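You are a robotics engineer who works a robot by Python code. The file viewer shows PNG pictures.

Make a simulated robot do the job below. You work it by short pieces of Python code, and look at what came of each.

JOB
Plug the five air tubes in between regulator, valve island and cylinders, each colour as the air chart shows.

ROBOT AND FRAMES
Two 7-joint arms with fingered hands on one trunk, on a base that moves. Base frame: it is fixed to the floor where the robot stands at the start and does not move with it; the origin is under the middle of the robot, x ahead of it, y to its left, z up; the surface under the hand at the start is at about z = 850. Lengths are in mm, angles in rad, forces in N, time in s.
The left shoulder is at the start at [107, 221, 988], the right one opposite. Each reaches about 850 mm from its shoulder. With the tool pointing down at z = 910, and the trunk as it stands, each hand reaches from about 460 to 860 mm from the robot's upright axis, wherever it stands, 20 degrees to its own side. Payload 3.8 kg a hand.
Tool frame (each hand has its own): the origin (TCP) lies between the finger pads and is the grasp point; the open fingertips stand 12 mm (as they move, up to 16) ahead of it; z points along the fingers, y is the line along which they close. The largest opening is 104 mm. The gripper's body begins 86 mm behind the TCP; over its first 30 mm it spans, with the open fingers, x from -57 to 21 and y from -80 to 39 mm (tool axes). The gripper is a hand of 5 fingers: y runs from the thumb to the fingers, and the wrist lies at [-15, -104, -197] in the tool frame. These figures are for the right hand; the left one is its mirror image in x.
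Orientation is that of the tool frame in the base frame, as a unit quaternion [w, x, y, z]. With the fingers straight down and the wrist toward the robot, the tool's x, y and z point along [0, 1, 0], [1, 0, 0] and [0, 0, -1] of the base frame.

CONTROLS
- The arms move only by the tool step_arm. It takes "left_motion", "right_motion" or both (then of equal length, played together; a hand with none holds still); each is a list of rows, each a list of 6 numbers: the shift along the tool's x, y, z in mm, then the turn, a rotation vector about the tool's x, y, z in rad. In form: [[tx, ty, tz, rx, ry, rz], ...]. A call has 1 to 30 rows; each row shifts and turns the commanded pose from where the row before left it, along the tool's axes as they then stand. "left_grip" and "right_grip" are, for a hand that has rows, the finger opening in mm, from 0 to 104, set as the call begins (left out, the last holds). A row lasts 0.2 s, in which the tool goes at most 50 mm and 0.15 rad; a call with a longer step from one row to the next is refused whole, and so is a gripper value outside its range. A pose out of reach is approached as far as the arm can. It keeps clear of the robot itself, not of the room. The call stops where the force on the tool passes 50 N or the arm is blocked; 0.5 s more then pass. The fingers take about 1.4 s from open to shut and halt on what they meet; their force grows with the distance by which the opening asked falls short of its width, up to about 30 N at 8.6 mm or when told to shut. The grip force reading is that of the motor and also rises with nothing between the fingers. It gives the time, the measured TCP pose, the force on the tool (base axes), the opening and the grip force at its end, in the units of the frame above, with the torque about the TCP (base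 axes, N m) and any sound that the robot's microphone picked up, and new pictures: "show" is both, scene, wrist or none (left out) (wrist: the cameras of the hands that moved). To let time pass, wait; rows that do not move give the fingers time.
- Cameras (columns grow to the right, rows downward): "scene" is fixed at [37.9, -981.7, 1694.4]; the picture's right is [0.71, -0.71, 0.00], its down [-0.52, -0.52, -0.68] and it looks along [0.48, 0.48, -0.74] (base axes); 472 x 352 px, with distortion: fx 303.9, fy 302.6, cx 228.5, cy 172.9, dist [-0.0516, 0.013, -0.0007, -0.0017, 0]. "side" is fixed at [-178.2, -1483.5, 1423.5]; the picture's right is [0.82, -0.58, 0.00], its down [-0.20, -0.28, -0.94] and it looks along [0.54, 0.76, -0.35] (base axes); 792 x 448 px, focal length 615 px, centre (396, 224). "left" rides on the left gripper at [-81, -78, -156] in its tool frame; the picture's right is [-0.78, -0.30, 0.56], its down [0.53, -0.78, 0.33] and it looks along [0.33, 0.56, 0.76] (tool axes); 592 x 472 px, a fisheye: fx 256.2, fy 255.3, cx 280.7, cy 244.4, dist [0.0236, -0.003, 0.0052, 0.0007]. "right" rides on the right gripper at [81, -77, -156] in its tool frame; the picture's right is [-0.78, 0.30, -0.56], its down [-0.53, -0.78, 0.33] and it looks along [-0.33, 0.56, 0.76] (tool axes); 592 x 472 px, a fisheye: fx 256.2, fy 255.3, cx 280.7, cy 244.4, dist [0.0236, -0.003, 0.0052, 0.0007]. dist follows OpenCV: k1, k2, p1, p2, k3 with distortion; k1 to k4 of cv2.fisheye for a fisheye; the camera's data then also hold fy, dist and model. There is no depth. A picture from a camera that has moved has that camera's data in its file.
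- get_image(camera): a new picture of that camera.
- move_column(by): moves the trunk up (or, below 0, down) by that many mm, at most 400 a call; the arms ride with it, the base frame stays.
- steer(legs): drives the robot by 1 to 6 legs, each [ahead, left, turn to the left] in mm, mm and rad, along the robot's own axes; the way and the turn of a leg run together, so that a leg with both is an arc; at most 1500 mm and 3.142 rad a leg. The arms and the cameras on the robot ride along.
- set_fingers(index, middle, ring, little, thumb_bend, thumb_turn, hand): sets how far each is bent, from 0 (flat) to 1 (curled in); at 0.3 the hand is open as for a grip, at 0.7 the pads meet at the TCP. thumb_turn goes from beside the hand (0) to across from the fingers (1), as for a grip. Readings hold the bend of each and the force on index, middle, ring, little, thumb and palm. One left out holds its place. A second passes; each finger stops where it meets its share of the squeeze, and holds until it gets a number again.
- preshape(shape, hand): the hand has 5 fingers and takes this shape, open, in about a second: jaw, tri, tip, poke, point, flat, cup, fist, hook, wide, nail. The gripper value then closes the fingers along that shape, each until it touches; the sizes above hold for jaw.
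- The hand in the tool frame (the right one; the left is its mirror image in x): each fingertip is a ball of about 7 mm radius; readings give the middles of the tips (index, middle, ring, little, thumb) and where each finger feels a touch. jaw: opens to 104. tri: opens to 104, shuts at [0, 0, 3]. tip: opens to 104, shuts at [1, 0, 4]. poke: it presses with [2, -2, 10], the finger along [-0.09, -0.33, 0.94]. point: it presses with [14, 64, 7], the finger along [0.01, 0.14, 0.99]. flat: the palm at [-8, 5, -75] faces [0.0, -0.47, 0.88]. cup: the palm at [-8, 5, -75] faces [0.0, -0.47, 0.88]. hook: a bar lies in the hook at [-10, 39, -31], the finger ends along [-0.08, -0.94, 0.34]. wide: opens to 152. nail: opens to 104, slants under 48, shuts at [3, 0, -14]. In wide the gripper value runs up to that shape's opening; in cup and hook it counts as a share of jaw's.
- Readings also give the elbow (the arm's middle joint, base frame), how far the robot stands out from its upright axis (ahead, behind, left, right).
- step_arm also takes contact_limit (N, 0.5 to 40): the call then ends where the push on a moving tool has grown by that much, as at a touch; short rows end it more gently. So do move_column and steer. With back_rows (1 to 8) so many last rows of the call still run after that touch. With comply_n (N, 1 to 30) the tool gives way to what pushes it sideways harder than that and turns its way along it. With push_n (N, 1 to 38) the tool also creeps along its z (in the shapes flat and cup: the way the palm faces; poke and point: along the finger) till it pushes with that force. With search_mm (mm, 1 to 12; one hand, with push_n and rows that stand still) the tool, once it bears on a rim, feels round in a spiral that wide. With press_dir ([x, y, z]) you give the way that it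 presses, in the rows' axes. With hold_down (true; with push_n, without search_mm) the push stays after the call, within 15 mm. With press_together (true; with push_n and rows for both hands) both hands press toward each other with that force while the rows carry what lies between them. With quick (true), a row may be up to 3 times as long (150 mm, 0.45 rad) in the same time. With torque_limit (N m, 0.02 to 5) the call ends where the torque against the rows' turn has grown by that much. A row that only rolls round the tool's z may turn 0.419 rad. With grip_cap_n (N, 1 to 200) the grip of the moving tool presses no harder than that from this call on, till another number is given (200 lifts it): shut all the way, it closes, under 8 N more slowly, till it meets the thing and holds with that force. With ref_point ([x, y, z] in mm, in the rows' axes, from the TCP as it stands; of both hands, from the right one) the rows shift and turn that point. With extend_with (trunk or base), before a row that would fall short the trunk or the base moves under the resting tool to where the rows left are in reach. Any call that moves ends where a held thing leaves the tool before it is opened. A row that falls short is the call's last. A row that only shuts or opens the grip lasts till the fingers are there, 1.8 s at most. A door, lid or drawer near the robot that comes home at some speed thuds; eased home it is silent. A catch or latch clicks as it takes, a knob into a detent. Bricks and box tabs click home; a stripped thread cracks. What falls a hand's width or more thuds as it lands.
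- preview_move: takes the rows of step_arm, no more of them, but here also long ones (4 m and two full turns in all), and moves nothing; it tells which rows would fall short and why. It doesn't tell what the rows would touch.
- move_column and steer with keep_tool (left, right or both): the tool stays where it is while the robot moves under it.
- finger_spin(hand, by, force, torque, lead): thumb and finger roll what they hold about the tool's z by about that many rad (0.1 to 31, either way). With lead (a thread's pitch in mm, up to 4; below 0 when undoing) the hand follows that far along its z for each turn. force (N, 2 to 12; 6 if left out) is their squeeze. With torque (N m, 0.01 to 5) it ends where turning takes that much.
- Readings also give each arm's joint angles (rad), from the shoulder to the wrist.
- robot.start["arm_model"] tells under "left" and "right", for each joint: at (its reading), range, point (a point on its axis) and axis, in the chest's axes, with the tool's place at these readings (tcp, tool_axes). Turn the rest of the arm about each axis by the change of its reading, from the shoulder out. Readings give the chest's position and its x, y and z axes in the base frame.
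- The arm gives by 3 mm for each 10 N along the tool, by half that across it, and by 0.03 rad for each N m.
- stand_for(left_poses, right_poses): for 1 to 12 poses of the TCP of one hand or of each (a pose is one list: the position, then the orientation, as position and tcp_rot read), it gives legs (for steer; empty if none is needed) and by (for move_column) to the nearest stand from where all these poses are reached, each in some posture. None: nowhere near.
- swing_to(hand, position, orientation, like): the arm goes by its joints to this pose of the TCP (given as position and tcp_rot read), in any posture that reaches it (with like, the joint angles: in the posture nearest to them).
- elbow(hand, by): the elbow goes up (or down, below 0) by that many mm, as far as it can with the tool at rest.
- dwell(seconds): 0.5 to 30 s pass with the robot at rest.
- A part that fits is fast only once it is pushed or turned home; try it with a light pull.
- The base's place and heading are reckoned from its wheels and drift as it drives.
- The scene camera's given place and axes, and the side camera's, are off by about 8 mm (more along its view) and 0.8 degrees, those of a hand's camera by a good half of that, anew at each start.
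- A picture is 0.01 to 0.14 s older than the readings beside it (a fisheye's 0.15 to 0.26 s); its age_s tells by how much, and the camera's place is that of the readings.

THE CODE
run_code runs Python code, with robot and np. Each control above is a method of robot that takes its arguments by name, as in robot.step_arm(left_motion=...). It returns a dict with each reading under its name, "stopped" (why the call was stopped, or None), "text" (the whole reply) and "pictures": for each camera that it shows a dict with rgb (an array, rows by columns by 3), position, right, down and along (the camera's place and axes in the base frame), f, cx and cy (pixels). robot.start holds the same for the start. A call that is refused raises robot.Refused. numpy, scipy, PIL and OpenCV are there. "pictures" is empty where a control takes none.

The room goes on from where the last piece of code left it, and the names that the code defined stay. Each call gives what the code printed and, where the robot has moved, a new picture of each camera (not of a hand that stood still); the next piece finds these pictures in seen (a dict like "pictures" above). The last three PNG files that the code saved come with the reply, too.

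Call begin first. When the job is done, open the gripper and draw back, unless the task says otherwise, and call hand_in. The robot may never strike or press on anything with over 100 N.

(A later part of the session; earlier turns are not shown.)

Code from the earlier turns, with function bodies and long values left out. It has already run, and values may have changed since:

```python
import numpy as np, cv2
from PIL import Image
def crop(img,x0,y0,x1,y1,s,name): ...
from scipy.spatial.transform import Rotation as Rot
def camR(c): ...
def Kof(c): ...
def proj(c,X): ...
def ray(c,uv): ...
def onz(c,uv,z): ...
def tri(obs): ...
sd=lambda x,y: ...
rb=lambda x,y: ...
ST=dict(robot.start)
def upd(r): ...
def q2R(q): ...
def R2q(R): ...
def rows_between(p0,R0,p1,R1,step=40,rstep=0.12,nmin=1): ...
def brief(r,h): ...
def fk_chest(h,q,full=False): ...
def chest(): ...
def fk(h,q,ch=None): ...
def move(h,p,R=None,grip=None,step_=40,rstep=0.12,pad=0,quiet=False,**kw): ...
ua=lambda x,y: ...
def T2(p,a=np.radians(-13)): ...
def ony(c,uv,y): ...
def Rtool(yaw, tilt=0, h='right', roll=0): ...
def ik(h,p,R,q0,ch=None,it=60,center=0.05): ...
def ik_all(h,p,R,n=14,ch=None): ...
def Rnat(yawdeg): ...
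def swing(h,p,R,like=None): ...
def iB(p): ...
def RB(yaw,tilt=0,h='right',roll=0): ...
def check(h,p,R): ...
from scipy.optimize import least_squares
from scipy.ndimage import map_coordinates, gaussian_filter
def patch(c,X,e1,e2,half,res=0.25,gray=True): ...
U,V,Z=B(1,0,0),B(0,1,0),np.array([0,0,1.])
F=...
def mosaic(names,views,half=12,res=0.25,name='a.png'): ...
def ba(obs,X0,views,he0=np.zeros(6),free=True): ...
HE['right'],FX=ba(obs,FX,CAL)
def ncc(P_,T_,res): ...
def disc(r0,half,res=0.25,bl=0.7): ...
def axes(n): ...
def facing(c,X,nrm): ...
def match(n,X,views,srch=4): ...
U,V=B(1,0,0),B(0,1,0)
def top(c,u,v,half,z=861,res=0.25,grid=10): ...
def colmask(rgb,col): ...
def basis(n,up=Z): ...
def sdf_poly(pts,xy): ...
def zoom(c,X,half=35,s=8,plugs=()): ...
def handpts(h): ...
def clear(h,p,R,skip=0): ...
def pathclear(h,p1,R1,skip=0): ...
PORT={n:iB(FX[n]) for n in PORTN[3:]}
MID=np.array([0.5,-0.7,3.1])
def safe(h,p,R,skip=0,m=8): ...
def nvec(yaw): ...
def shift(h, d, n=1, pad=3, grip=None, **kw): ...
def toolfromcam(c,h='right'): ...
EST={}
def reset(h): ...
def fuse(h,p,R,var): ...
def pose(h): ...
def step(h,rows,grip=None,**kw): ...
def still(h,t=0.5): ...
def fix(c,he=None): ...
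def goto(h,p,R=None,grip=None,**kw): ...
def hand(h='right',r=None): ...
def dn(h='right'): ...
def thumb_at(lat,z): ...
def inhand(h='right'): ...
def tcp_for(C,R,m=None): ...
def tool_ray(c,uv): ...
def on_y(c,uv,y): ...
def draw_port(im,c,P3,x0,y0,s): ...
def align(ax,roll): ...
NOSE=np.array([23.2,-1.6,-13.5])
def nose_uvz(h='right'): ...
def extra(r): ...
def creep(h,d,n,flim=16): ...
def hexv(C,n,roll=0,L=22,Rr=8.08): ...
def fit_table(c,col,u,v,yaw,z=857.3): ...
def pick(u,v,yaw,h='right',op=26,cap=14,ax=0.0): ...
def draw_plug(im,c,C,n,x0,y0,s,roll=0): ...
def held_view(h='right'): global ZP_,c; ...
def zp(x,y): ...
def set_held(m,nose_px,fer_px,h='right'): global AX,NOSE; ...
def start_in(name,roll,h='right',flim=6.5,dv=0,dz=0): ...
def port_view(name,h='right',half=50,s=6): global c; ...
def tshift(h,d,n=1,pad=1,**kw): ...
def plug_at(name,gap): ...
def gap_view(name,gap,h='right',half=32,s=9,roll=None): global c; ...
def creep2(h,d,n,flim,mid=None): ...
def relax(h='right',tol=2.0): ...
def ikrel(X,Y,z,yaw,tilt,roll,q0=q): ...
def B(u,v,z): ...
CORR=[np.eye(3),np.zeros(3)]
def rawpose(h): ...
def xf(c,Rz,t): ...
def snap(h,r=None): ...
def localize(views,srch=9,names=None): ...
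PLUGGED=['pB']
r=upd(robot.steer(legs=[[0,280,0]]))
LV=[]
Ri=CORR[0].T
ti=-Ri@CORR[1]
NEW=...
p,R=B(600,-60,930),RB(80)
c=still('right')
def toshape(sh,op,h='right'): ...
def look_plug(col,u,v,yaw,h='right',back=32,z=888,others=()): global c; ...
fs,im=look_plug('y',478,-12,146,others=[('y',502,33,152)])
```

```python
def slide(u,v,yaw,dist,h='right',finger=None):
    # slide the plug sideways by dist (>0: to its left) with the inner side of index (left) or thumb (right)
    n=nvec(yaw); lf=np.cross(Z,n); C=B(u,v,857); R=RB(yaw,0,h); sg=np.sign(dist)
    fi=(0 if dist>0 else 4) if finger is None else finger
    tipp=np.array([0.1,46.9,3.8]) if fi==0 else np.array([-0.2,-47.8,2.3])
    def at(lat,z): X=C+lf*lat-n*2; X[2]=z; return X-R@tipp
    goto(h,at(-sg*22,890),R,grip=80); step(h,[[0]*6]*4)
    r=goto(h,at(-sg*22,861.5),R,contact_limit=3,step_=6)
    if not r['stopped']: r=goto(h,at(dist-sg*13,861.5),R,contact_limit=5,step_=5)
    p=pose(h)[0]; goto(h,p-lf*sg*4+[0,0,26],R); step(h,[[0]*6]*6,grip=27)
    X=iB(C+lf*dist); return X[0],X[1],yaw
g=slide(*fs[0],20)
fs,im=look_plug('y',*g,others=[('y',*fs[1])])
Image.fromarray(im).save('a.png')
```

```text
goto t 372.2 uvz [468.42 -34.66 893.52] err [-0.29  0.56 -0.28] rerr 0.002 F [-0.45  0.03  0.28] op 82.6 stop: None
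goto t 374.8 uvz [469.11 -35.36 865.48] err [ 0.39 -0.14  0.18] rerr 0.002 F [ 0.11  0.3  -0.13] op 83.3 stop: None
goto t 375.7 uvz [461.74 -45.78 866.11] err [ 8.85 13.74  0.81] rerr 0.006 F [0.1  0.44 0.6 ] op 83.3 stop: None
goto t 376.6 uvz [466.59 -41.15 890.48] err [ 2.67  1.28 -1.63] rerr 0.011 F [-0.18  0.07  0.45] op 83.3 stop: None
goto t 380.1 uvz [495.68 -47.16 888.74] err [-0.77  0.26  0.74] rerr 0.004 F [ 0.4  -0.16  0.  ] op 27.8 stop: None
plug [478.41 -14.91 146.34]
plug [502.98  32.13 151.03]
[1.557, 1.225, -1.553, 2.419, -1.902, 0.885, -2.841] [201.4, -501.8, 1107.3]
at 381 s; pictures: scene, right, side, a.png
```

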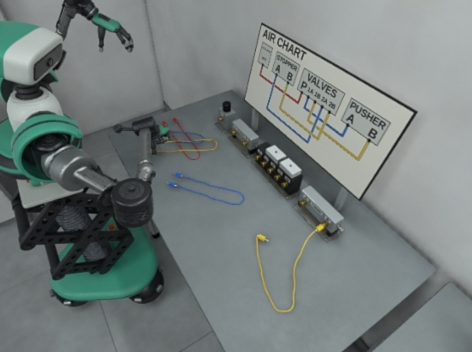

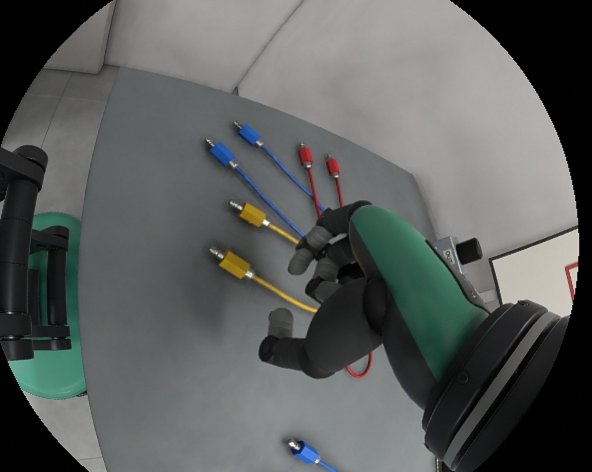

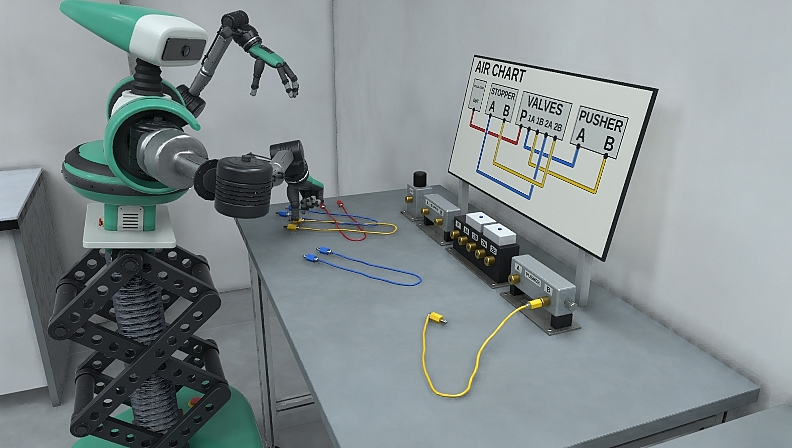

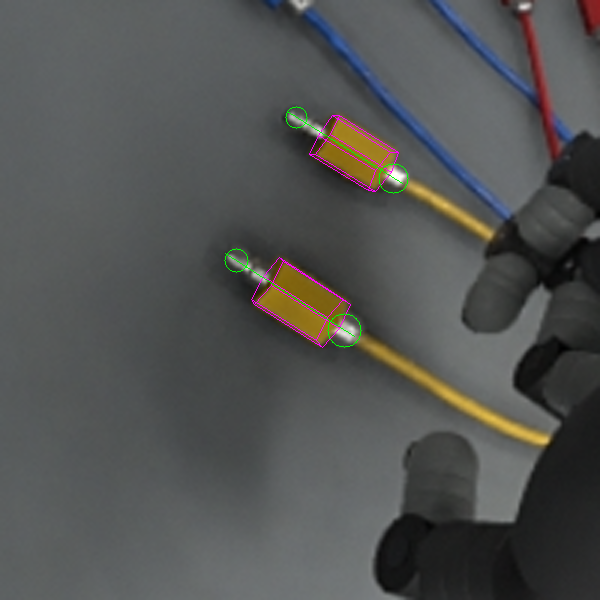

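```python
tgt=fs[0]
g=slide(*fs[1],-12,finger=0)
fs,im=look_plug('y',*tgt,others=[('y',*g)])
r=pick(*fs[0],op=25)
im2,m=held_view(); Image.fromarray(np.hstack([im[:576],im2])).save('a.png')
```

```text
goto t 381.6 uvz [471.7  -29.19 893.63] err [ 0.25 -0.02 -0.17] rerr 0.001 F [-0.2   0.14 -0.19] op 74.7 stop: None
goto t 384.2 uvz [471.37 -29.04 865.19] err [-0.08  0.13 -0.11] rerr 0.002 F [-0.14  0.02 -0.3 ] op 78.9 stop: None
goto t 385.8 uvz [481.57 -11.02 865.27] err [-0.06 -0.22 -0.03] rerr 0.002 F [-0.1   0.02 -0.46] op 78.9 stop: None
goto t 386.7 uvz [479.73 -14.19 891.41] err [0.1  0.33 0.13] rerr 0.001 F [-0.22  0.17  0.92] op 78.9 stop: None
goto t 390.0 uvz [504.76 -32.48 888.05] err [-0.29  0.16  0.05] rerr 0.001 F [ 0.37 -0.54 -0.14] op 27.2 stop: None
plug [478.94 -13.92 146.14]
plug [509.66  43.93 141.72]
[1.573, 1.154, -1.566, 2.382, -1.929, 0.906, -2.791] [221.7, -495.0, 1104.7]
goto t 391.6 uvz [481.18 -15.62 864.25] err [-0.08 -0.14  0.25] rerr 0.002 F [ 0.31  0.04 -0.44] op 24.0 stop: None
goto t 394.1 uvz [481.61 -14.69 843.8 ] err [0.35 0.79 3.8 ] rerr 0.006 F [-0.12  0.07 -1.1 ] op 24.6 stop: stopped in row 10 (right hand): the force on the tool changed by as much as was asked; the commanded pose now lies on the row's line, as far along as the tool got
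op 11.6 gf 5.2 ff [7.9, 0.1, 0.0, 0.0, 5.4, 0.0] tips [3.3, 11.8, -13.7] [-7.8, -2.5, -56.9] [2.3, -14.0, -15.3] F [0.45 0.49 3.18]
    right_touch: [[4.2, 10.5, -12.6], -, -, -, [2.2, -9.1, -14.1]]
    stops so far: 1
op 8.9 gf 14.2 ff [12.0, 0.0, 0.1, 0.1, 11.9, 0.1] tips [3.4, 9.0, -14.1] [-8.3, -1.7, -59.2] [2.2, -14.0, -14.5] F [ 0.2  -0.08  0.02]
    right_touch: [[2.6, 5.7, -13.8], -, -, -, [2.8, -8.4, -12.9]]
    stops so far: 1
tips mid [  2.8  -2.5 -14.3] dx 1.1999999999999997
at 401 s; pictures: scene, right, side, a.png
```

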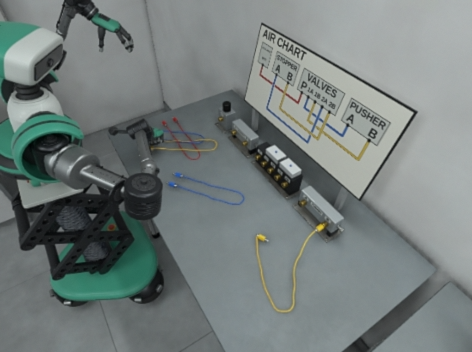

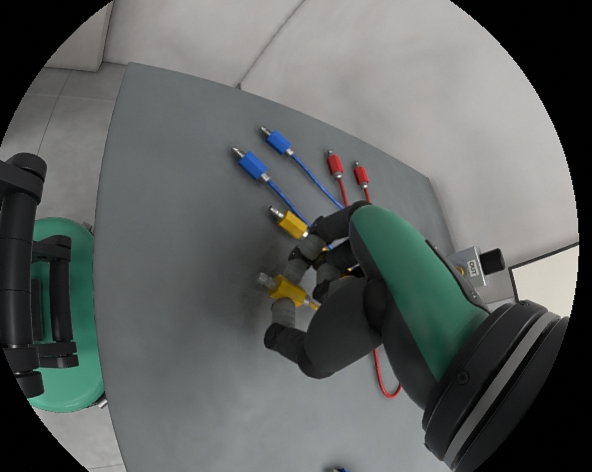

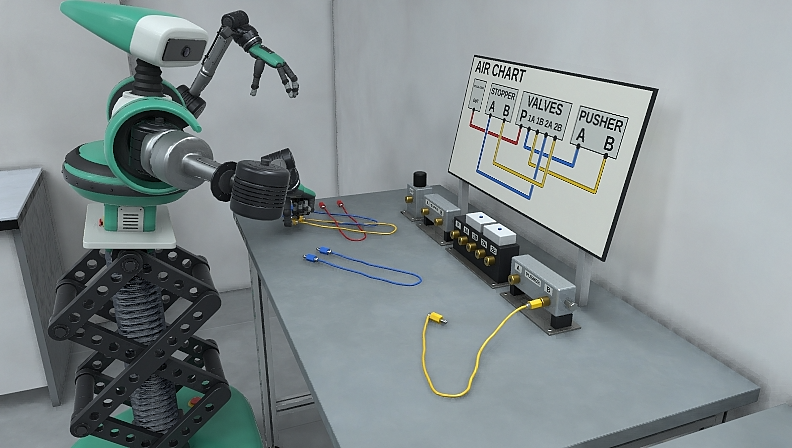

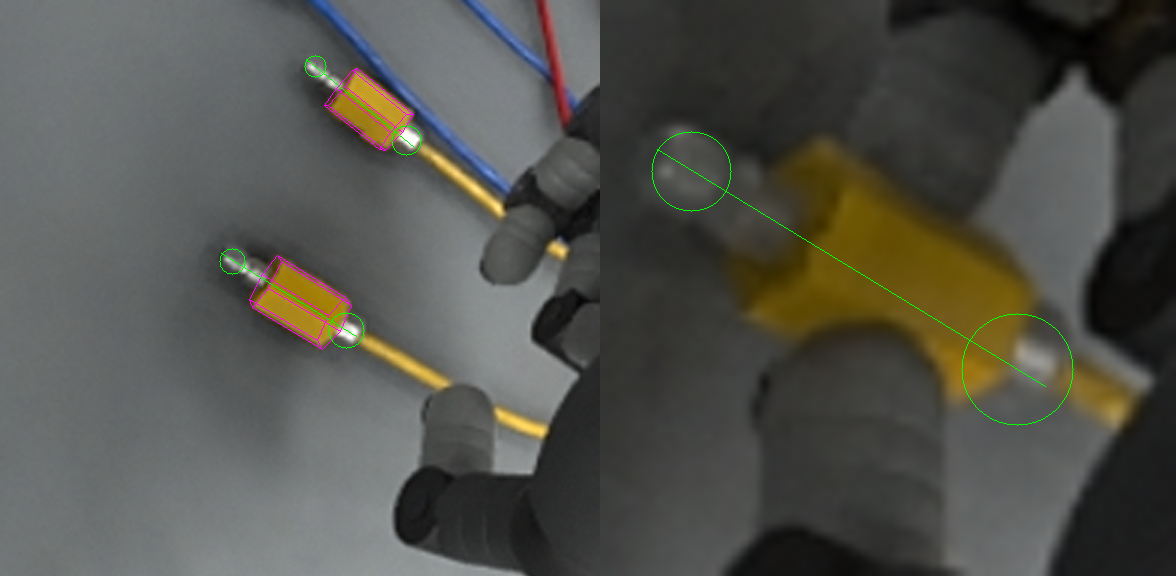

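```python
def carry(wps,h='right',lim=4):
    for w in wps:
        u,v,z,yaw=w[:4]; R=RB(yaw,0,h,roll=w[4] if len(w)>4 else 0); p=tcp_for(B(u,v,z),R)
        safe(h,p,R,skip=3,m=5); r=goto(h,p,R,step_=12,rstep=.08,contact_limit=lim)
        if r['stopped']: hand(h,r); return False
    hand(h,r); print(ST[h+'_joint angles'],ST[h+'_elbow']); return True
ok=carry([(495,-30,905,140),(510,-140,930,95),(550,-225,930,50),(630,-225,925,15,10),(735,-216,900.5,0,25)])
im2,m=held_view(); Image.fromarray(im2).save('a.png')
```

```text
goto t 403.1 uvz [497.26 -31.61 891.06] err [0.12 0.19 0.06] rerr 0.001 F [ 0.43 -0.27 -0.06] op 8.0 stop: None
Traceback (most recent call last):
  File "code61", line 8, in <module>
    ok=carry([(495,-30,905,140),(510,-140,930,95),(550,-225,930,50),(630,-225,925,15,10),(735,-216,900.5,0,25)])
  File "code61", line 5, in carry
    safe(h,p,R,skip=3,m=5); r=goto(h,p,R,step_=12,rstep=.08,contact_limit=lim)
    ~~~~^^^^^^^^^^^^^^^^^^
  File "code22", line 16, in safe
    if cl.min()<m or 'every row' not in t: raise RuntimeError(str(cl)+t)
                                           ^^^^^^^^^^^^^^^^^^^^^^^^^^^^^
RuntimeError: [ 60.09 231.36 316.36]right hand would fall short: row 2, 3, 4 (row 2: joint 4 at its end (1 is at the shoulder); short by 15.0 mm and 0.105 rad; the last pose is in reach with the trunk moved by 50.0 mm; with extend_with the robot looks for a place from which the rows are in reach)
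at 403 s; pictures: scene, right, side
```

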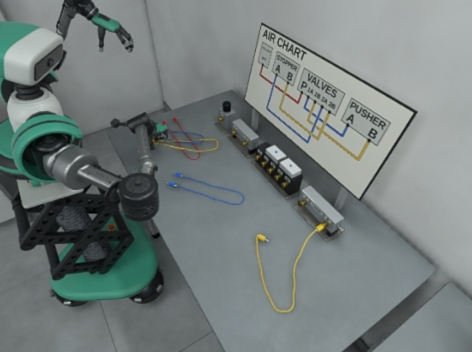

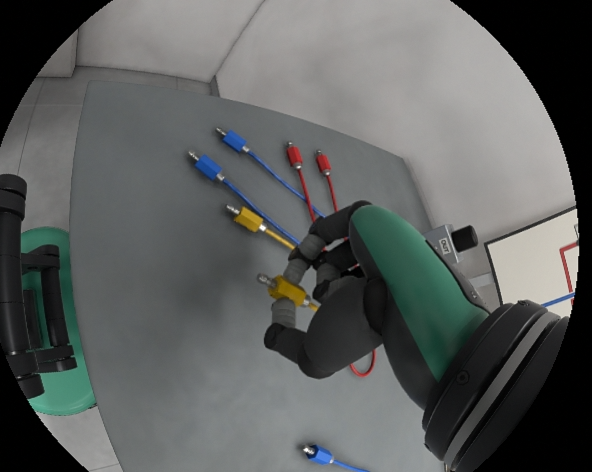

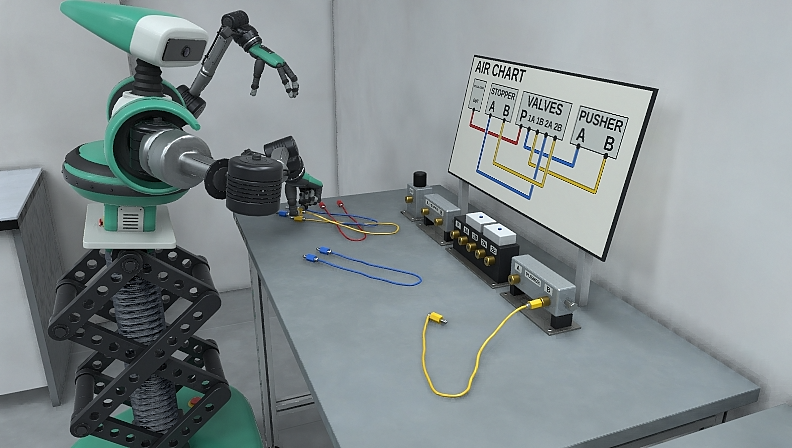

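```python
ok=carry([(560,-140,925,95),(575,-235,925,50),(640,-235,925,15,10),(735,-216,900.5,0,25)])
im2,m=held_view(); Image.fromarray(im2).save('a.png')
```

```text
goto t 408.8 uvz [ 560.49 -142.27  911.16] err [0.24 0.52 0.16] rerr 0.003 F [ 0.01 -0.02 -0.47] op 7.7 stop: None
goto t 413.2 uvz [ 573.4  -236.86  910.56] err [ 0.2   0.29 -0.44] rerr 0.002 F [ 0.21 -0.25 -0.26] op 8.1 stop: None
goto t 416.3 uvz [ 636.7  -233.16  911.14] err [ 0.03  0.22 -0.08] rerr 0.001 F [-0.    0.23 -0.5 ] op 8.1 stop: None
goto t 420.9 uvz [ 732.35 -210.57  887.65] err [ 0.15 -0.49 -0.16] rerr 0.002 F [-0.1  -0.4  -0.39] op 8.1 stop: None
op 8.1 gf 14.4 ff [13.0, 0.0, 0.0, 0.0, 12.8, 0.0] tips [2.8, 10.7, -13.5] [-8.3, -1.7, -59.2] [2.9, -14.6, -15.2] F [-0.1  -0.4  -0.39]
    right_touch: [[2.6, 5.5, -13.7], -, -, -, [2.9, -9.5, -14.2]]
    stops so far: 1
[1.578, 0.717, -1.372, 1.248, -1.895, 1.73, -1.045] [329.7, -432.8, 1095.7]
tips mid [  2.85  -1.95 -14.35] dx -0.10000000000000009
at 421 s; pictures: scene, right, side, a.png
```

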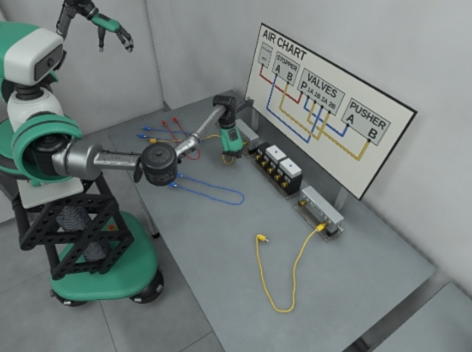

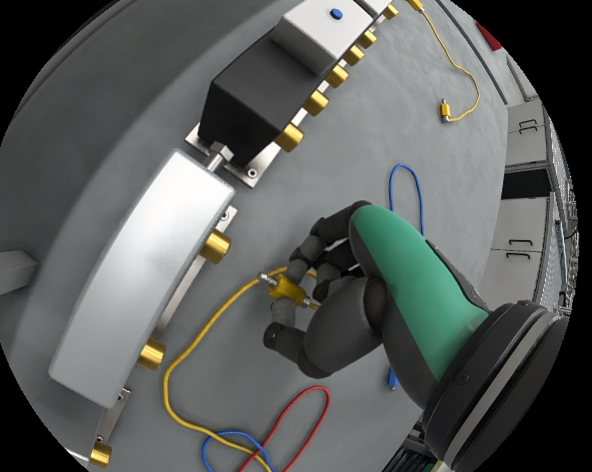

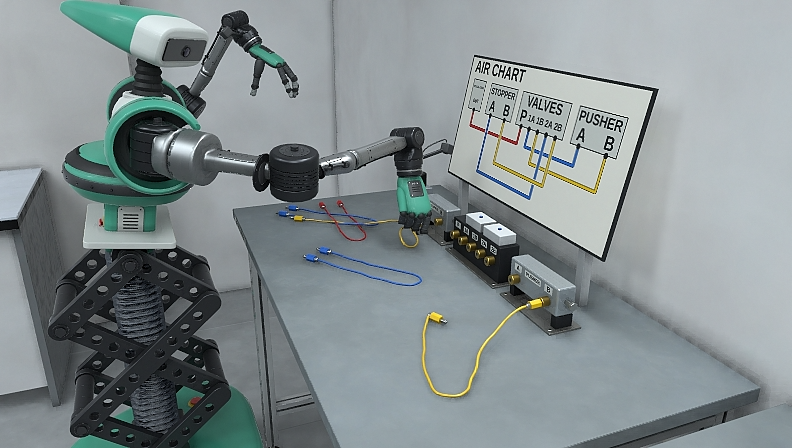

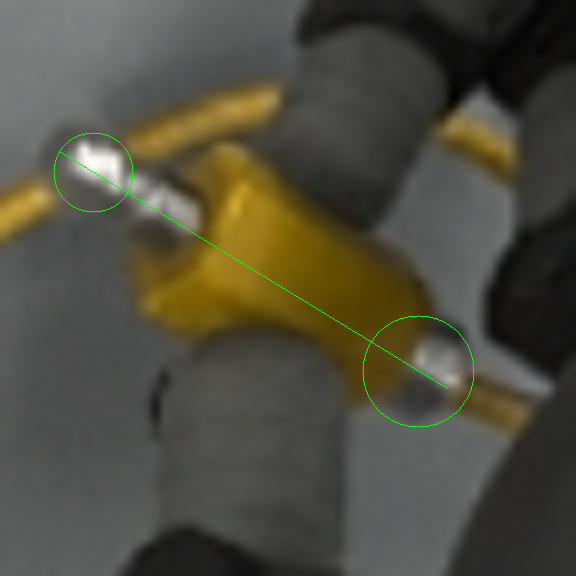

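```python
def extra(r): return [l for l in r['text'].split('\n') if not any(l.startswith(k) for k in('left','right','clock','trunk travel','robot x','stands out','chest','stops so far'))]
def stage1(name,roll,flim=8.5,op=22,**kw):
    r=start_in(name,roll,flim=flim,**kw); depth=iB(rawpose('right')[0]+rawpose('right')[1]@NOSE)[0]
    if depth<789 or r['stopped']:
        print('NOT IN',depth); return False,port_view(name)
    Fu=iB(r['right_mean force'])[0]; creep('right',(Fu*0.4,0,0),1,30); reset('right')
    r=step('right',[[0]*6]*5,grip=op); return True,port_view(name)
set_held(m,(86,166),(420,372))
ok,im=stage1('sB',25); Image.fromarray(im).save('a.png')
```

```text
nose [ 24.78  -1.95 -14.65] [ 24.7   -1.85 -14.46] fer [-12.38  -1.95 -14.35] ax [ 1.    0.   -0.01]
goto t 422.4 uvz [ 749.57 -211.47  886.75] err [-0.24  0.02  0.02] rerr 0.002 F [ 0.39 -0.09 -0.21] op 8.1 stop: None
goto t 423.6 uvz [ 755.43 -211.53  886.66] err [ 0.12 -0.04 -0.07] rerr 0.001 F [-0.19 -0.17 -0.37] op 7.8 stop: None
nose [ 780.25 -215.68  900.35]
[ 784.64 -215.74  900.53] F [-0.25 -0.58 -0.2 ] T [0.02 0.01 0.  ] op 7.8 [2.8, 10.7, -13.5] [2.2, -14.3, -15.1] []
[ 786.22 -215.91  899.81] F [-1.13 -1.14 -0.5 ] T [ 0.   -0.02 -0.06] op 7.8 [2.8, 10.7, -13.5] [2.2, -14.3, -15.1] []
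[ 785.97 -216.58  900.61] F [-2.01 -1.22 -0.59] T [ 0.01  0.02 -0.05] op 7.8 [2.8, 10.7, -13.5] [3.5, -13.8, -15.4] []
[ 787.81 -215.59  900.7 ] F [-3.48 -0.95 -0.42] T [-0.   -0.04 -0.06] op 7.8 [2.8, 10.7, -13.5] [3.5, -13.8, -15.4] []
[ 789.08 -216.56  900.66] F [-4.82 -1.39 -0.3 ] T [ 0.01 -0.06 -0.03] op 7.8 [2.8, 10.7, -13.5] [2.5, -15.0, -15.4] []
[ 791.46 -215.12  899.7 ] F [-3.84 -1.39 -0.59] T [ 0.02 -0.03 -0.06] op 8.1 [2.8, 10.7, -13.5] [3.5, -14.4, -14.3] []
[ 791.19 -215.65  900.51] F [-6.72 -1.64 -1.33] T [ 0.01 -0.09 -0.04] op 8.0 [2.8, 10.7, -13.5] [2.1, -14.7, -14.8] []
[ 791.65 -215.96  900.16] F [-7.51 -1.1  -0.81] T [ 0.01 -0.07 -0.06] op 8.0 [2.8, 10.7, -13.5] [2.2, -12.7, -15.0] []
[ 793.84 -216.98  901.56] F [-9.65 -0.91 -0.93] T [ 0.04 -0.08 -0.07] op 7.9 [2.8, 10.7, -13.5] [2.2, -12.7, -15.0] []
[ 791.99 -216.04  901.37] F [-3.33 -0.75 -0.58] T [ 0.04  0.01 -0.01] op 7.6 [2.8, 10.7, -13.5] [3.0, -13.8, -14.9] []
at 437 s; pictures: scene, right, side, a.png
```

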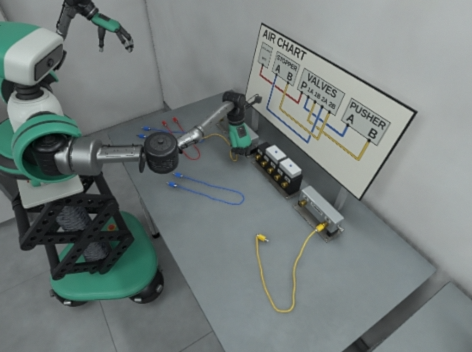

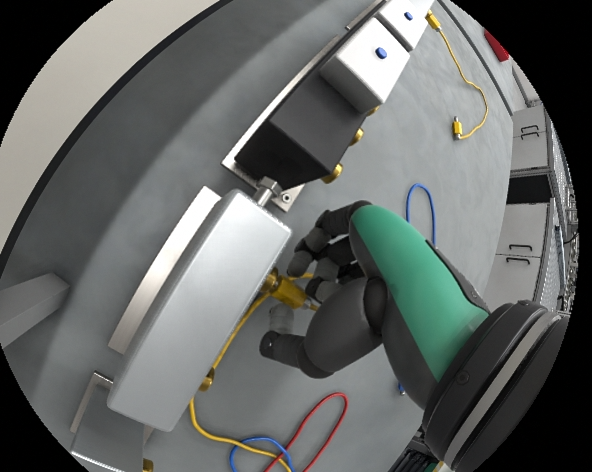

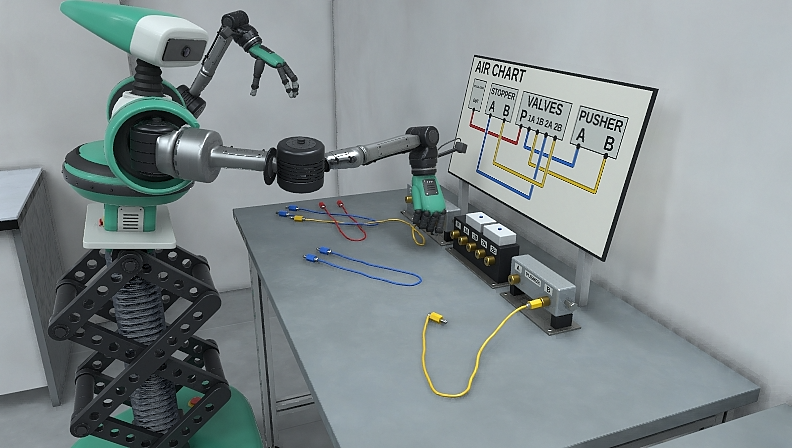

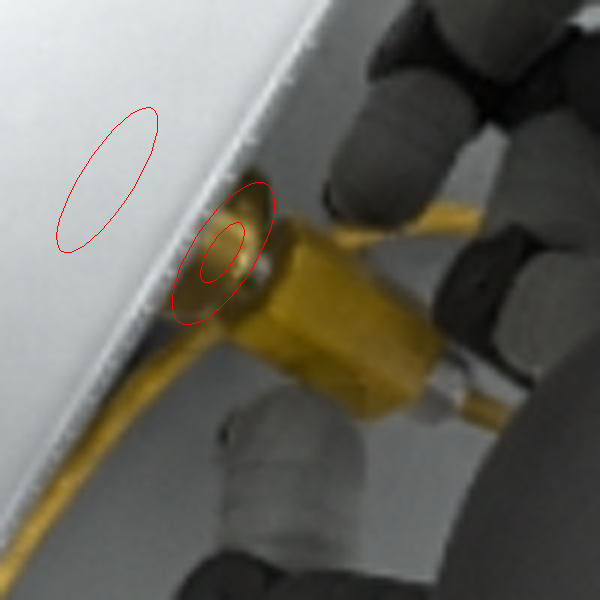

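```python
def stage2_grip(name,gap=5.2,tilt=68,roll=12,op=23,withdraw=True):
    Pt=PORT[name]
    if withdraw:
        tshift('right',(-3,0,-28),n=3); shift('right',(-30,0,18),n=2,pad=0)
        R=RB(0,45,roll=15); p=B(715,Pt[1],955); safe('right',p,R); goto('right',p,R)
    toshape('tip',op)
    R=RB(0,tilt,roll=roll); C=plug_at(name,gap)-U*4.5; p=C-R@(MID+[0,-0.8,0]); up=R@np.array([1.,0,0]); up=up-U*(up@U); up/=np.linalg.norm(up)
    safe('right',p+up*28,R,skip=3); goto('right',p+up*28,R); a=gap_view(name,gap,half=50,s=5); still('right'); print(ST['right_joint angles'],ST['right_elbow'])
    r=goto('right',p,R,step_=4,contact_limit=3.5); b=gap_view(name,gap,half=50,s=5)
    if r['stopped']: hand('right',r); return False,np.hstack([a,b])
    r=step('right',[[0]*6]*8,grip=0,grip_cap_n=10); hand('right',r)
    r=step('right',[[0]*6]*6,grip=0,grip_cap_n=26); hand('right',r)
    ok=r['right_finger forces'][0]>18 and r['right_finger forces'][4]>18 and r['right_opening']>3
    return ok,np.hstack([a,b,gap_view(name,gap,half=50,s=5)])
def stage2_push(name,flim=25,op=23):
    r=creep2('right',(4,0,0),1,22); r=creep2('right',(2,0,0),10,flim)
    if not any('snap' in l for l in extra(r)):
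        print('NO SNAP'); return False,gap_view(name,None,half=50,s=5)
    creep2('right',(1.5,0,0),1,26); relax(); creep2('right',(-2,0,0),4,7.5); relax()
    step('right',[[0]*6]*5,grip=op); reset('right'); PLUGGED.append(name)
    R=pose('right')[1]; up=R@np.array([1.,0,0]); up=up-U*(up@U); up/=np.linalg.norm(up)
    shift('right',iB(up*35)+[-5,0,0],n=3,pad=0)
    R=RB(0,15,roll=20); p=B(735,PORT[name][1]+10,945); safe('right',p,R); goto('right',p,R)
    return True,gap_view(name,1,half=50,s=5)
ok,im=stage2_grip('sB')
if ok:
    ok,im2=stage2_push('sB'); im=np.hstack([im[:,500:],im2])
Image.fromarray(im).save('a.png')
```

```text
goto t 440.5 uvz [ 715.21 -215.76  954.94] err [ 0.21  0.04 -0.06] rerr 0.002 F [-0.07 -0.32  0.46] op 22.9 stop: None
goto t 445.9 uvz [ 762.83 -223.04  928.68] err [-0.01  0.19  0.42] rerr 0.001 F [ 0.48 -0.16 -0.38] op 22.4 stop: None
[1.635, 0.902, -1.803, 1.871, -2.861, 1.52, 0.215] [281.9, -466.0, 1102.4]
goto t 448.9 uvz [ 762.34 -218.4   901.15] err [-0.5  -0.99  0.28] rerr 0.001 F [-0.1  -0.06  0.18] op 22.4 stop: None
op 12.5 gf 4.7 ff [4.1, 0.0, 0.0, 0.0, 3.9, 0.0] tips [1.7, 8.9, 3.8] [-8.9, -2.7, -55.0] [-0.4, -15.2, 3.4] F [ 0.03 -0.09  0.37]
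    right_touch: [[-0.4, 5.8, 4.8], -, -, -, [-2.1, -10.8, 3.5]]
    stops so far: 1
op 8.6 gf 11.2 ff [9.1, 0.0, 0.0, 0.1, 9.6, 0.0] tips [2.0, 7.7, 3.8] [-8.4, -2.1, -57.8] [-0.5, -14.2, 3.2] F [-0.37 -0.04  0.89]
    right_touch: [[-0.2, 3.9, 4.3], -, -, -, [-1.7, -10.5, 4.6]]
    stops so far: 1
at 454 s; pictures: scene, right, side, a.png
```

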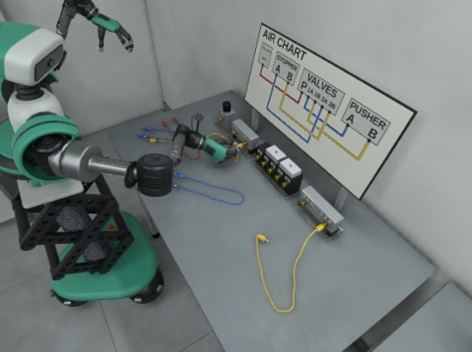

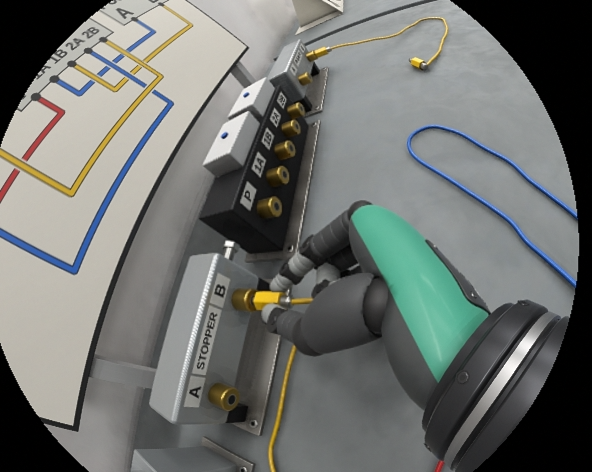

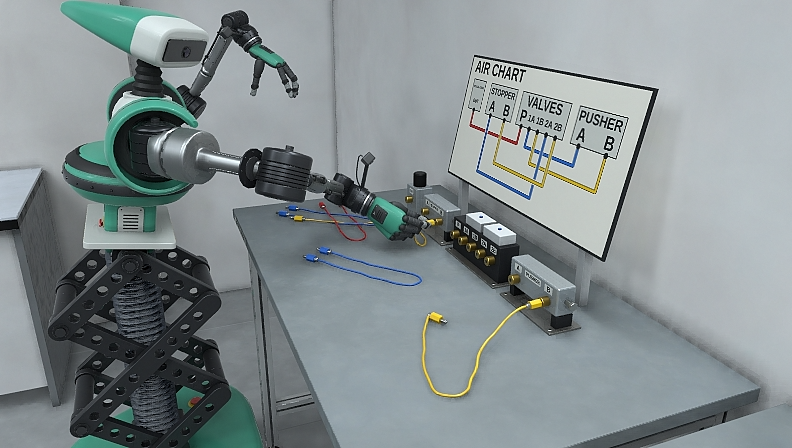

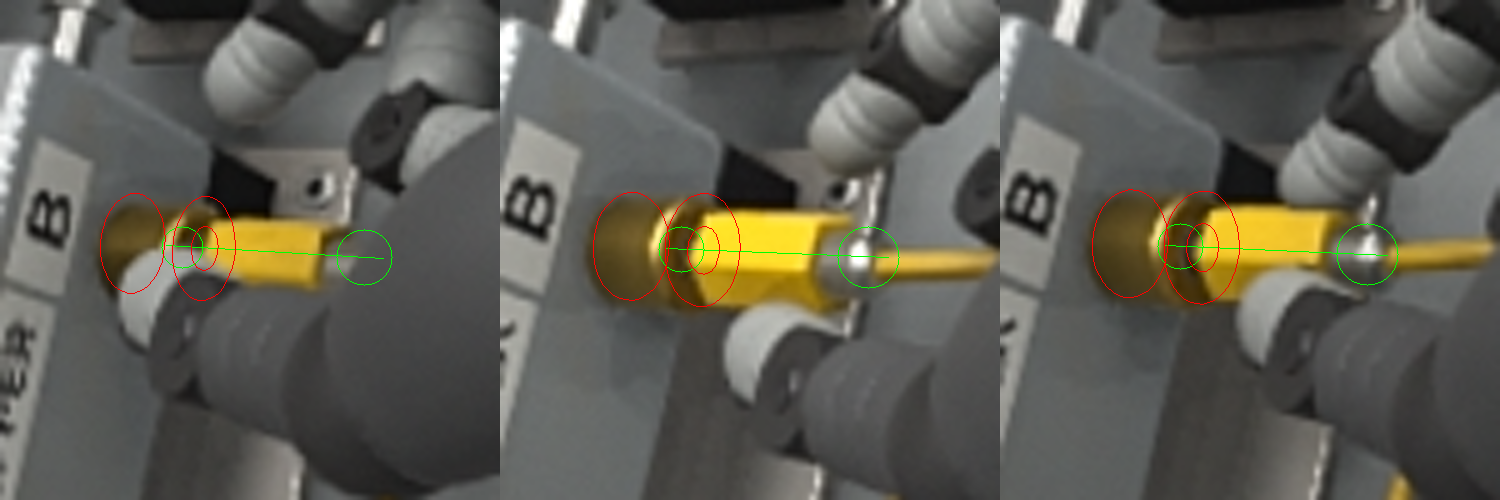

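```python
r=step('right',[[0]*6]*6,grip=0,grip_cap_n=26); hand('right',r)
if r['right_finger forces'][0]<18:
    step('right',[[0]*6]*4,grip=20); tshift('right',(-1.6,-1.5,0),pad=2)
    r=step('right',[[0]*6]*10,grip=0,grip_cap_n=26); hand('right',r)
    r=step('right',[[0]*6]*4); hand('right',r)
Image.fromarray(gap_view('sB',5,half=50,s=5)).save('a.png')
```

```text
op 8.6 gf 10.9 ff [9.0, 0.0, 0.0, 0.1, 9.6, 0.0] tips [2.0, 7.7, 3.8] [-8.4, -2.1, -57.8] [-0.5, -14.2, 3.2] F [-0.43  0.24  1.51]
    right_touch: [[0.0, 4.0, 4.5], -, -, -, [-2.3, -9.6, 4.5]]
    stops so far: 1
op 10.2 gf 11.8 ff [8.7, 0.0, 0.0, 0.1, 10.1, 0.0] tips [1.6, 10.6, 2.5] [-8.7, -1.4, -58.8] [-0.1, -13.2, 2.7] F [-0.1   0.6   1.21]
    right_touch: [[0.0, 6.6, 3.6], -, -, -, [-1.9, -7.6, 3.9]]
    stops so far: 1
op 10.2 gf 11.6 ff [8.7, 0.0, 0.1, 0.0, 10.0, 0.0] tips [1.6, 10.6, 2.5] [-8.7, -1.4, -58.8] [-0.1, -13.2, 2.7] F [0.13 0.8  1.8 ]
    right_touch: [[-0.3, 7.4, 4.2], -, -, -, [-1.7, -7.9, 4.4]]
    stops so far: 1
at 462 s; pictures: scene, side, a.png
```

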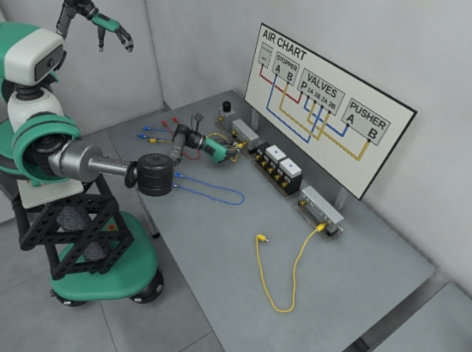

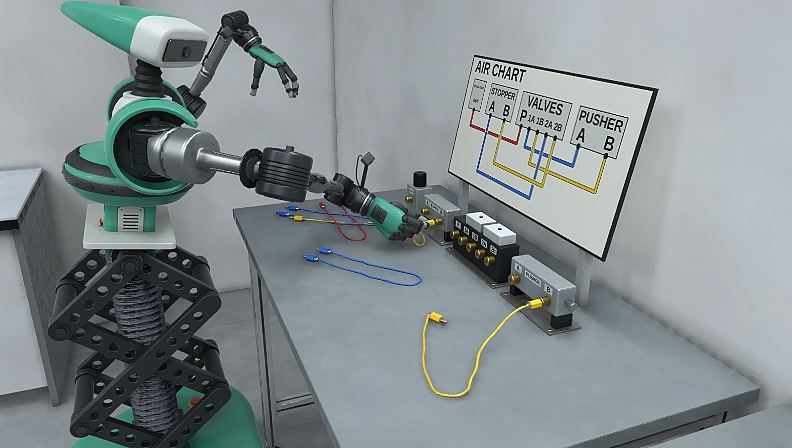

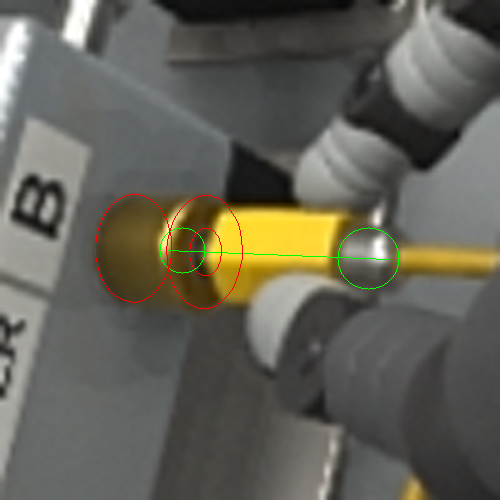

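```python
def touch(r,h='right'):
    for l in r['text'].split('\n'):
        if l.startswith(h+'_touch'): return eval(l.split(':',1)[1].replace('-,','None,').replace('-]','None]'))
step('right',[[0]*6]*4,grip=20); tshift('right',(-2.0,0,0),pad=2)
r=step('right',[[0]*6]*10,grip=0,grip_cap_n=26); hand('right',r); print(touch(r),iB(pose('right')[0]+pose('right')[1]@MID))
Image.fromarray(gap_view('sB',5,half=50,s=5)).save('a.png')
```

```text
op 7.3 gf 25.6 ff [23.7, 0.0, 0.0, 0.0, 22.9, 0.0] tips [0.6, 8.5, 2.8] [-8.5, -3.1, -57.8] [-2.1, -14.1, 2.9] F [-0.11 -0.19  0.5 ]
    right_touch: [[1.6, 5.0, 2.6], -, -, -, [-2.4, -9.0, 2.7]]
    stops so far: 1
[[1.6, 5.0, 2.6], None, None, None, [-2.4, -9.0, 2.7]] [ 763.02 -216.96  898.26]
at 468 s; pictures: scene, right, side, a.png
```

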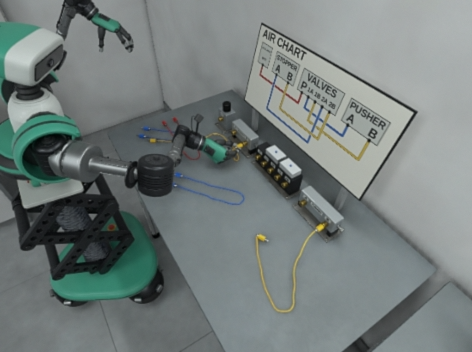

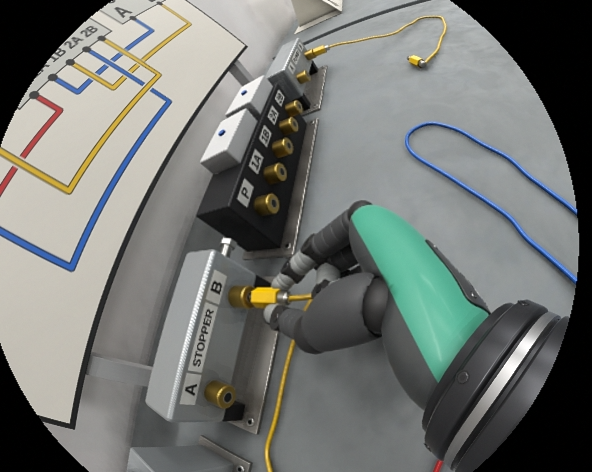

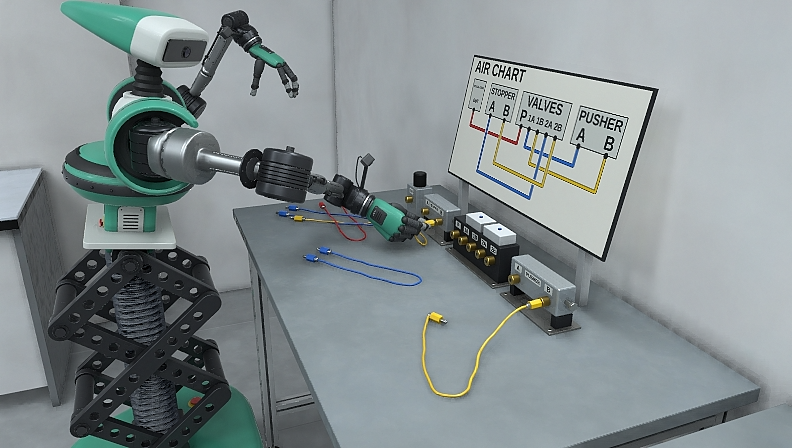

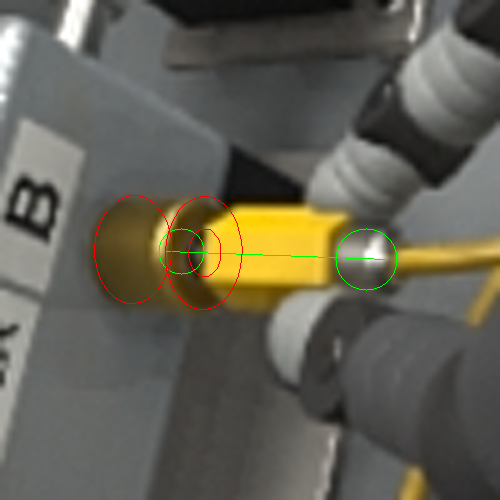

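```python
ok,im=stage2_push('sB'); Image.fromarray(im).save('a.png')
```

```text
[ 762.9  -216.17  897.25] F [-5.01 -0.35  0.89] op 6.6 [0.6 8.5 2.8] [ -3.2 -12.5   3.6] 24.9 25.3 []
[ 763.33 -216.27  898.72] F [-8.96 -0.55  0.94] op 6.1 [1.9 9.1 4.5] [ -3.4 -13.2   3.2] 26.2 26.3 []
[ 762.58 -215.88  898.51] F [-12.19  -1.41   1.12] op 6.0 [1.4 7.8 3.2] [ -5.1 -13.    2.5] 26.7 26.5 []
[ 764.27 -216.81  896.94] F [-14.99  -1.58   2.21] op 5.6 [1.4 7.8 3.2] [ -6.3 -12.5   2.9] 27.2 26.8 []
[ 764.6  -217.09  896.67] F [-17.1   -2.3    2.68] op 5.6 [1.4 7.8 3.2] [ -7.1 -12.9   2.1] 27.8 26.9 []
[ 765.65 -216.42  897.05] F [-18.33  -2.08   2.31] op 5.7 [1.4 7.8 3.2] [ -8.4 -13.5   1.5] 27.9 27.1 []
[ 766.42 -218.15  898.43] F [-20.54  -2.74   3.01] op 5.7 [1.4 7.8 3.2] [ -8.2 -11.2   1.9] 28.9 27.1 []
[ 767.35 -217.17  896.89] F [-22.5   -2.9    3.17] op 5.7 [1.4 7.8 3.2] [-10.7 -12.    1.8] 29.3 27.2 []
[ 768.66 -214.7   896.34] F [-23.62  -2.69   3.17] op 5.7 [0.6 6.1 3. ] [-11.  -12.4   1.3] 29.7 27.6 []
[ 769.16 -216.7   898.56] F [-24.59  -3.03   4.22] op 5.6 [1.6 7.5 2.4] [-11.  -12.4   1.3] 30.3 27.8 []
NO SNAP
at 477 s; pictures: scene, right, left, side, a.png
```

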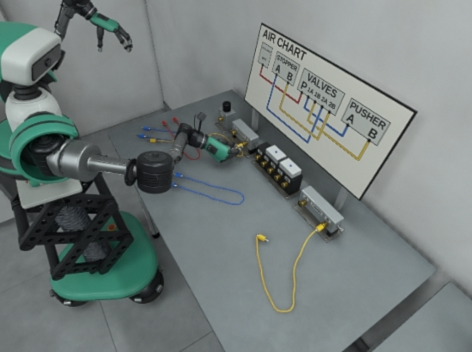

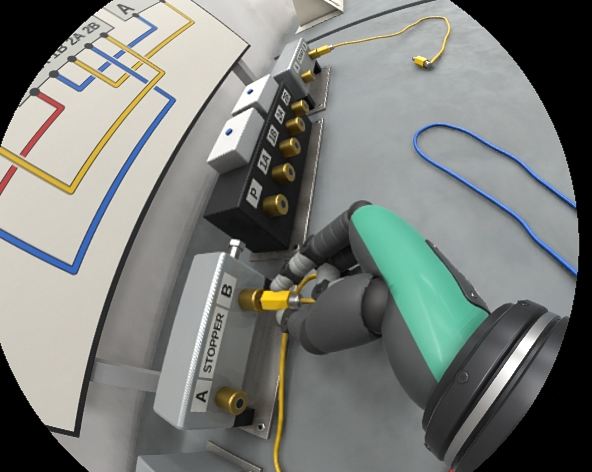

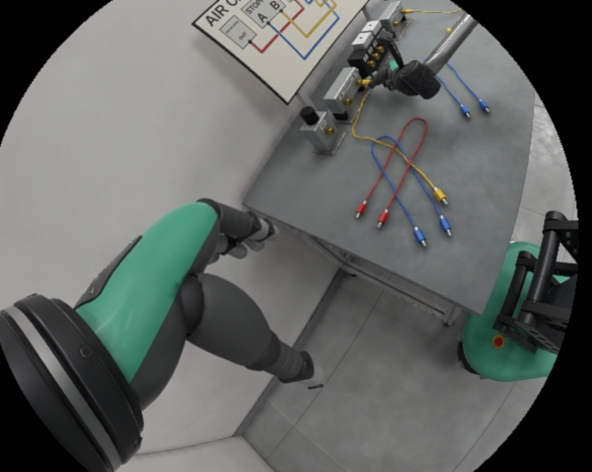

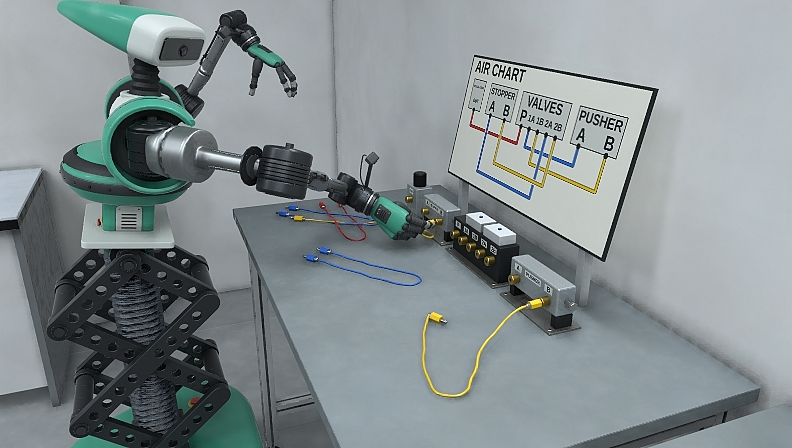

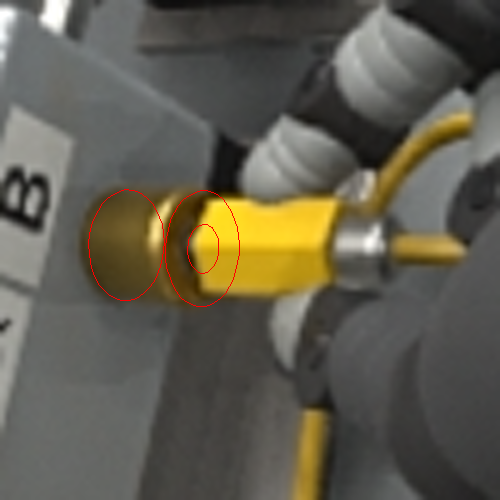

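```python
upd(robot.dwell(seconds=.5)); relax(); step('right',[[0]*6]*5,grip=24); reset('right')
def hexfit(c,name,gap,col):
    cf=fix(c); Pt=PORT[name]; rgb=c['rgb'].astype(float); m=colmask(c['rgb'],col); inten=rgb.max(-1)
    C=plug_at(name,gap); d=C-cf['position']; e=np.cross(U,d); e/=np.linalg.norm(e); w=np.cross(U,e); w*=-np.sign(w@d)   # e across, w toward the camera
    s=np.arange(-11,11.01,.1); prof=[];mk=[]
    for a in np.linspace(-3,5,9):
        uv=proj(cf,C+U*a+w*4+s[:,None]*e); prof.append(map_coordinates(inten,[uv[:,1],uv[:,0]],order=3)); mk.append(map_coordinates(m,[uv[:,1],uv[:,0]],order=1))
    prof=np.median(prof,0); mk=np.median(mk,0); on=s[mk>0.5*np.percentile(mk,70)]; lo,hi=on.min(),on.max(); mid=(lo+hi)/2
    best=[]
    for ro in np.arange(-30,30,2.):
        t=np.radians(ro+30+np.arange(6)*60); vv=8.08*(np.cos(t)[:,None]*V+np.sin(t)[:,None]*Z)   # ro: hand roll that meets the flats
        xs=np.sort([v_@e for v_ in vv if v_@w>-0.5])+mid; ins=(s>lo+1)&(s<hi-1)
        ed=[x for x in xs if lo+.3<x<hi-.3]
        A=np.array([np.ones(ins.sum())]+[np.tanh((s[ins]-x)/.7) for x in ed]).T
        rs=prof[ins]-A@np.linalg.lstsq(A,prof[ins],rcond=None)[0]; best.append((np.sqrt(np.mean(rs**2)),ro))
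    best.sort(); print('hex roll',[(round(a,1),b) for a,b in best[:4]],'worst %.1f'%best[-1][0],'width %.1f'%(hi-lo),'offset %.1f'%mid,'e',iB(e))
    return best[0][1]
a=gap_view('sB',None,half=36,s=8); ro=hexfit(c,'sB',5,'y')
b=gap_view('sB',5,half=36,s=8,roll=np.radians(ro+30))
Image.fromarray(np.hstack([a,b])).save('a.png')
```

```text
relax [-8.18 -2.64  3.94]
relax [-2.82 -2.78  3.53]
relax [-0.6  -3.25  2.95]
hex roll [(np.float64(5.8), np.float64(-20.0)), (np.float64(6.1), np.float64(-22.0)), (np.float64(7.9), np.float64(-18.0)), (np.float64(8.7), np.float64(-24.0))] worst 37.2 width 16.0 offset -1.8 e [ 0.    0.96 -0.27]
at 485 s; pictures: scene, right, left, side, a.png
```

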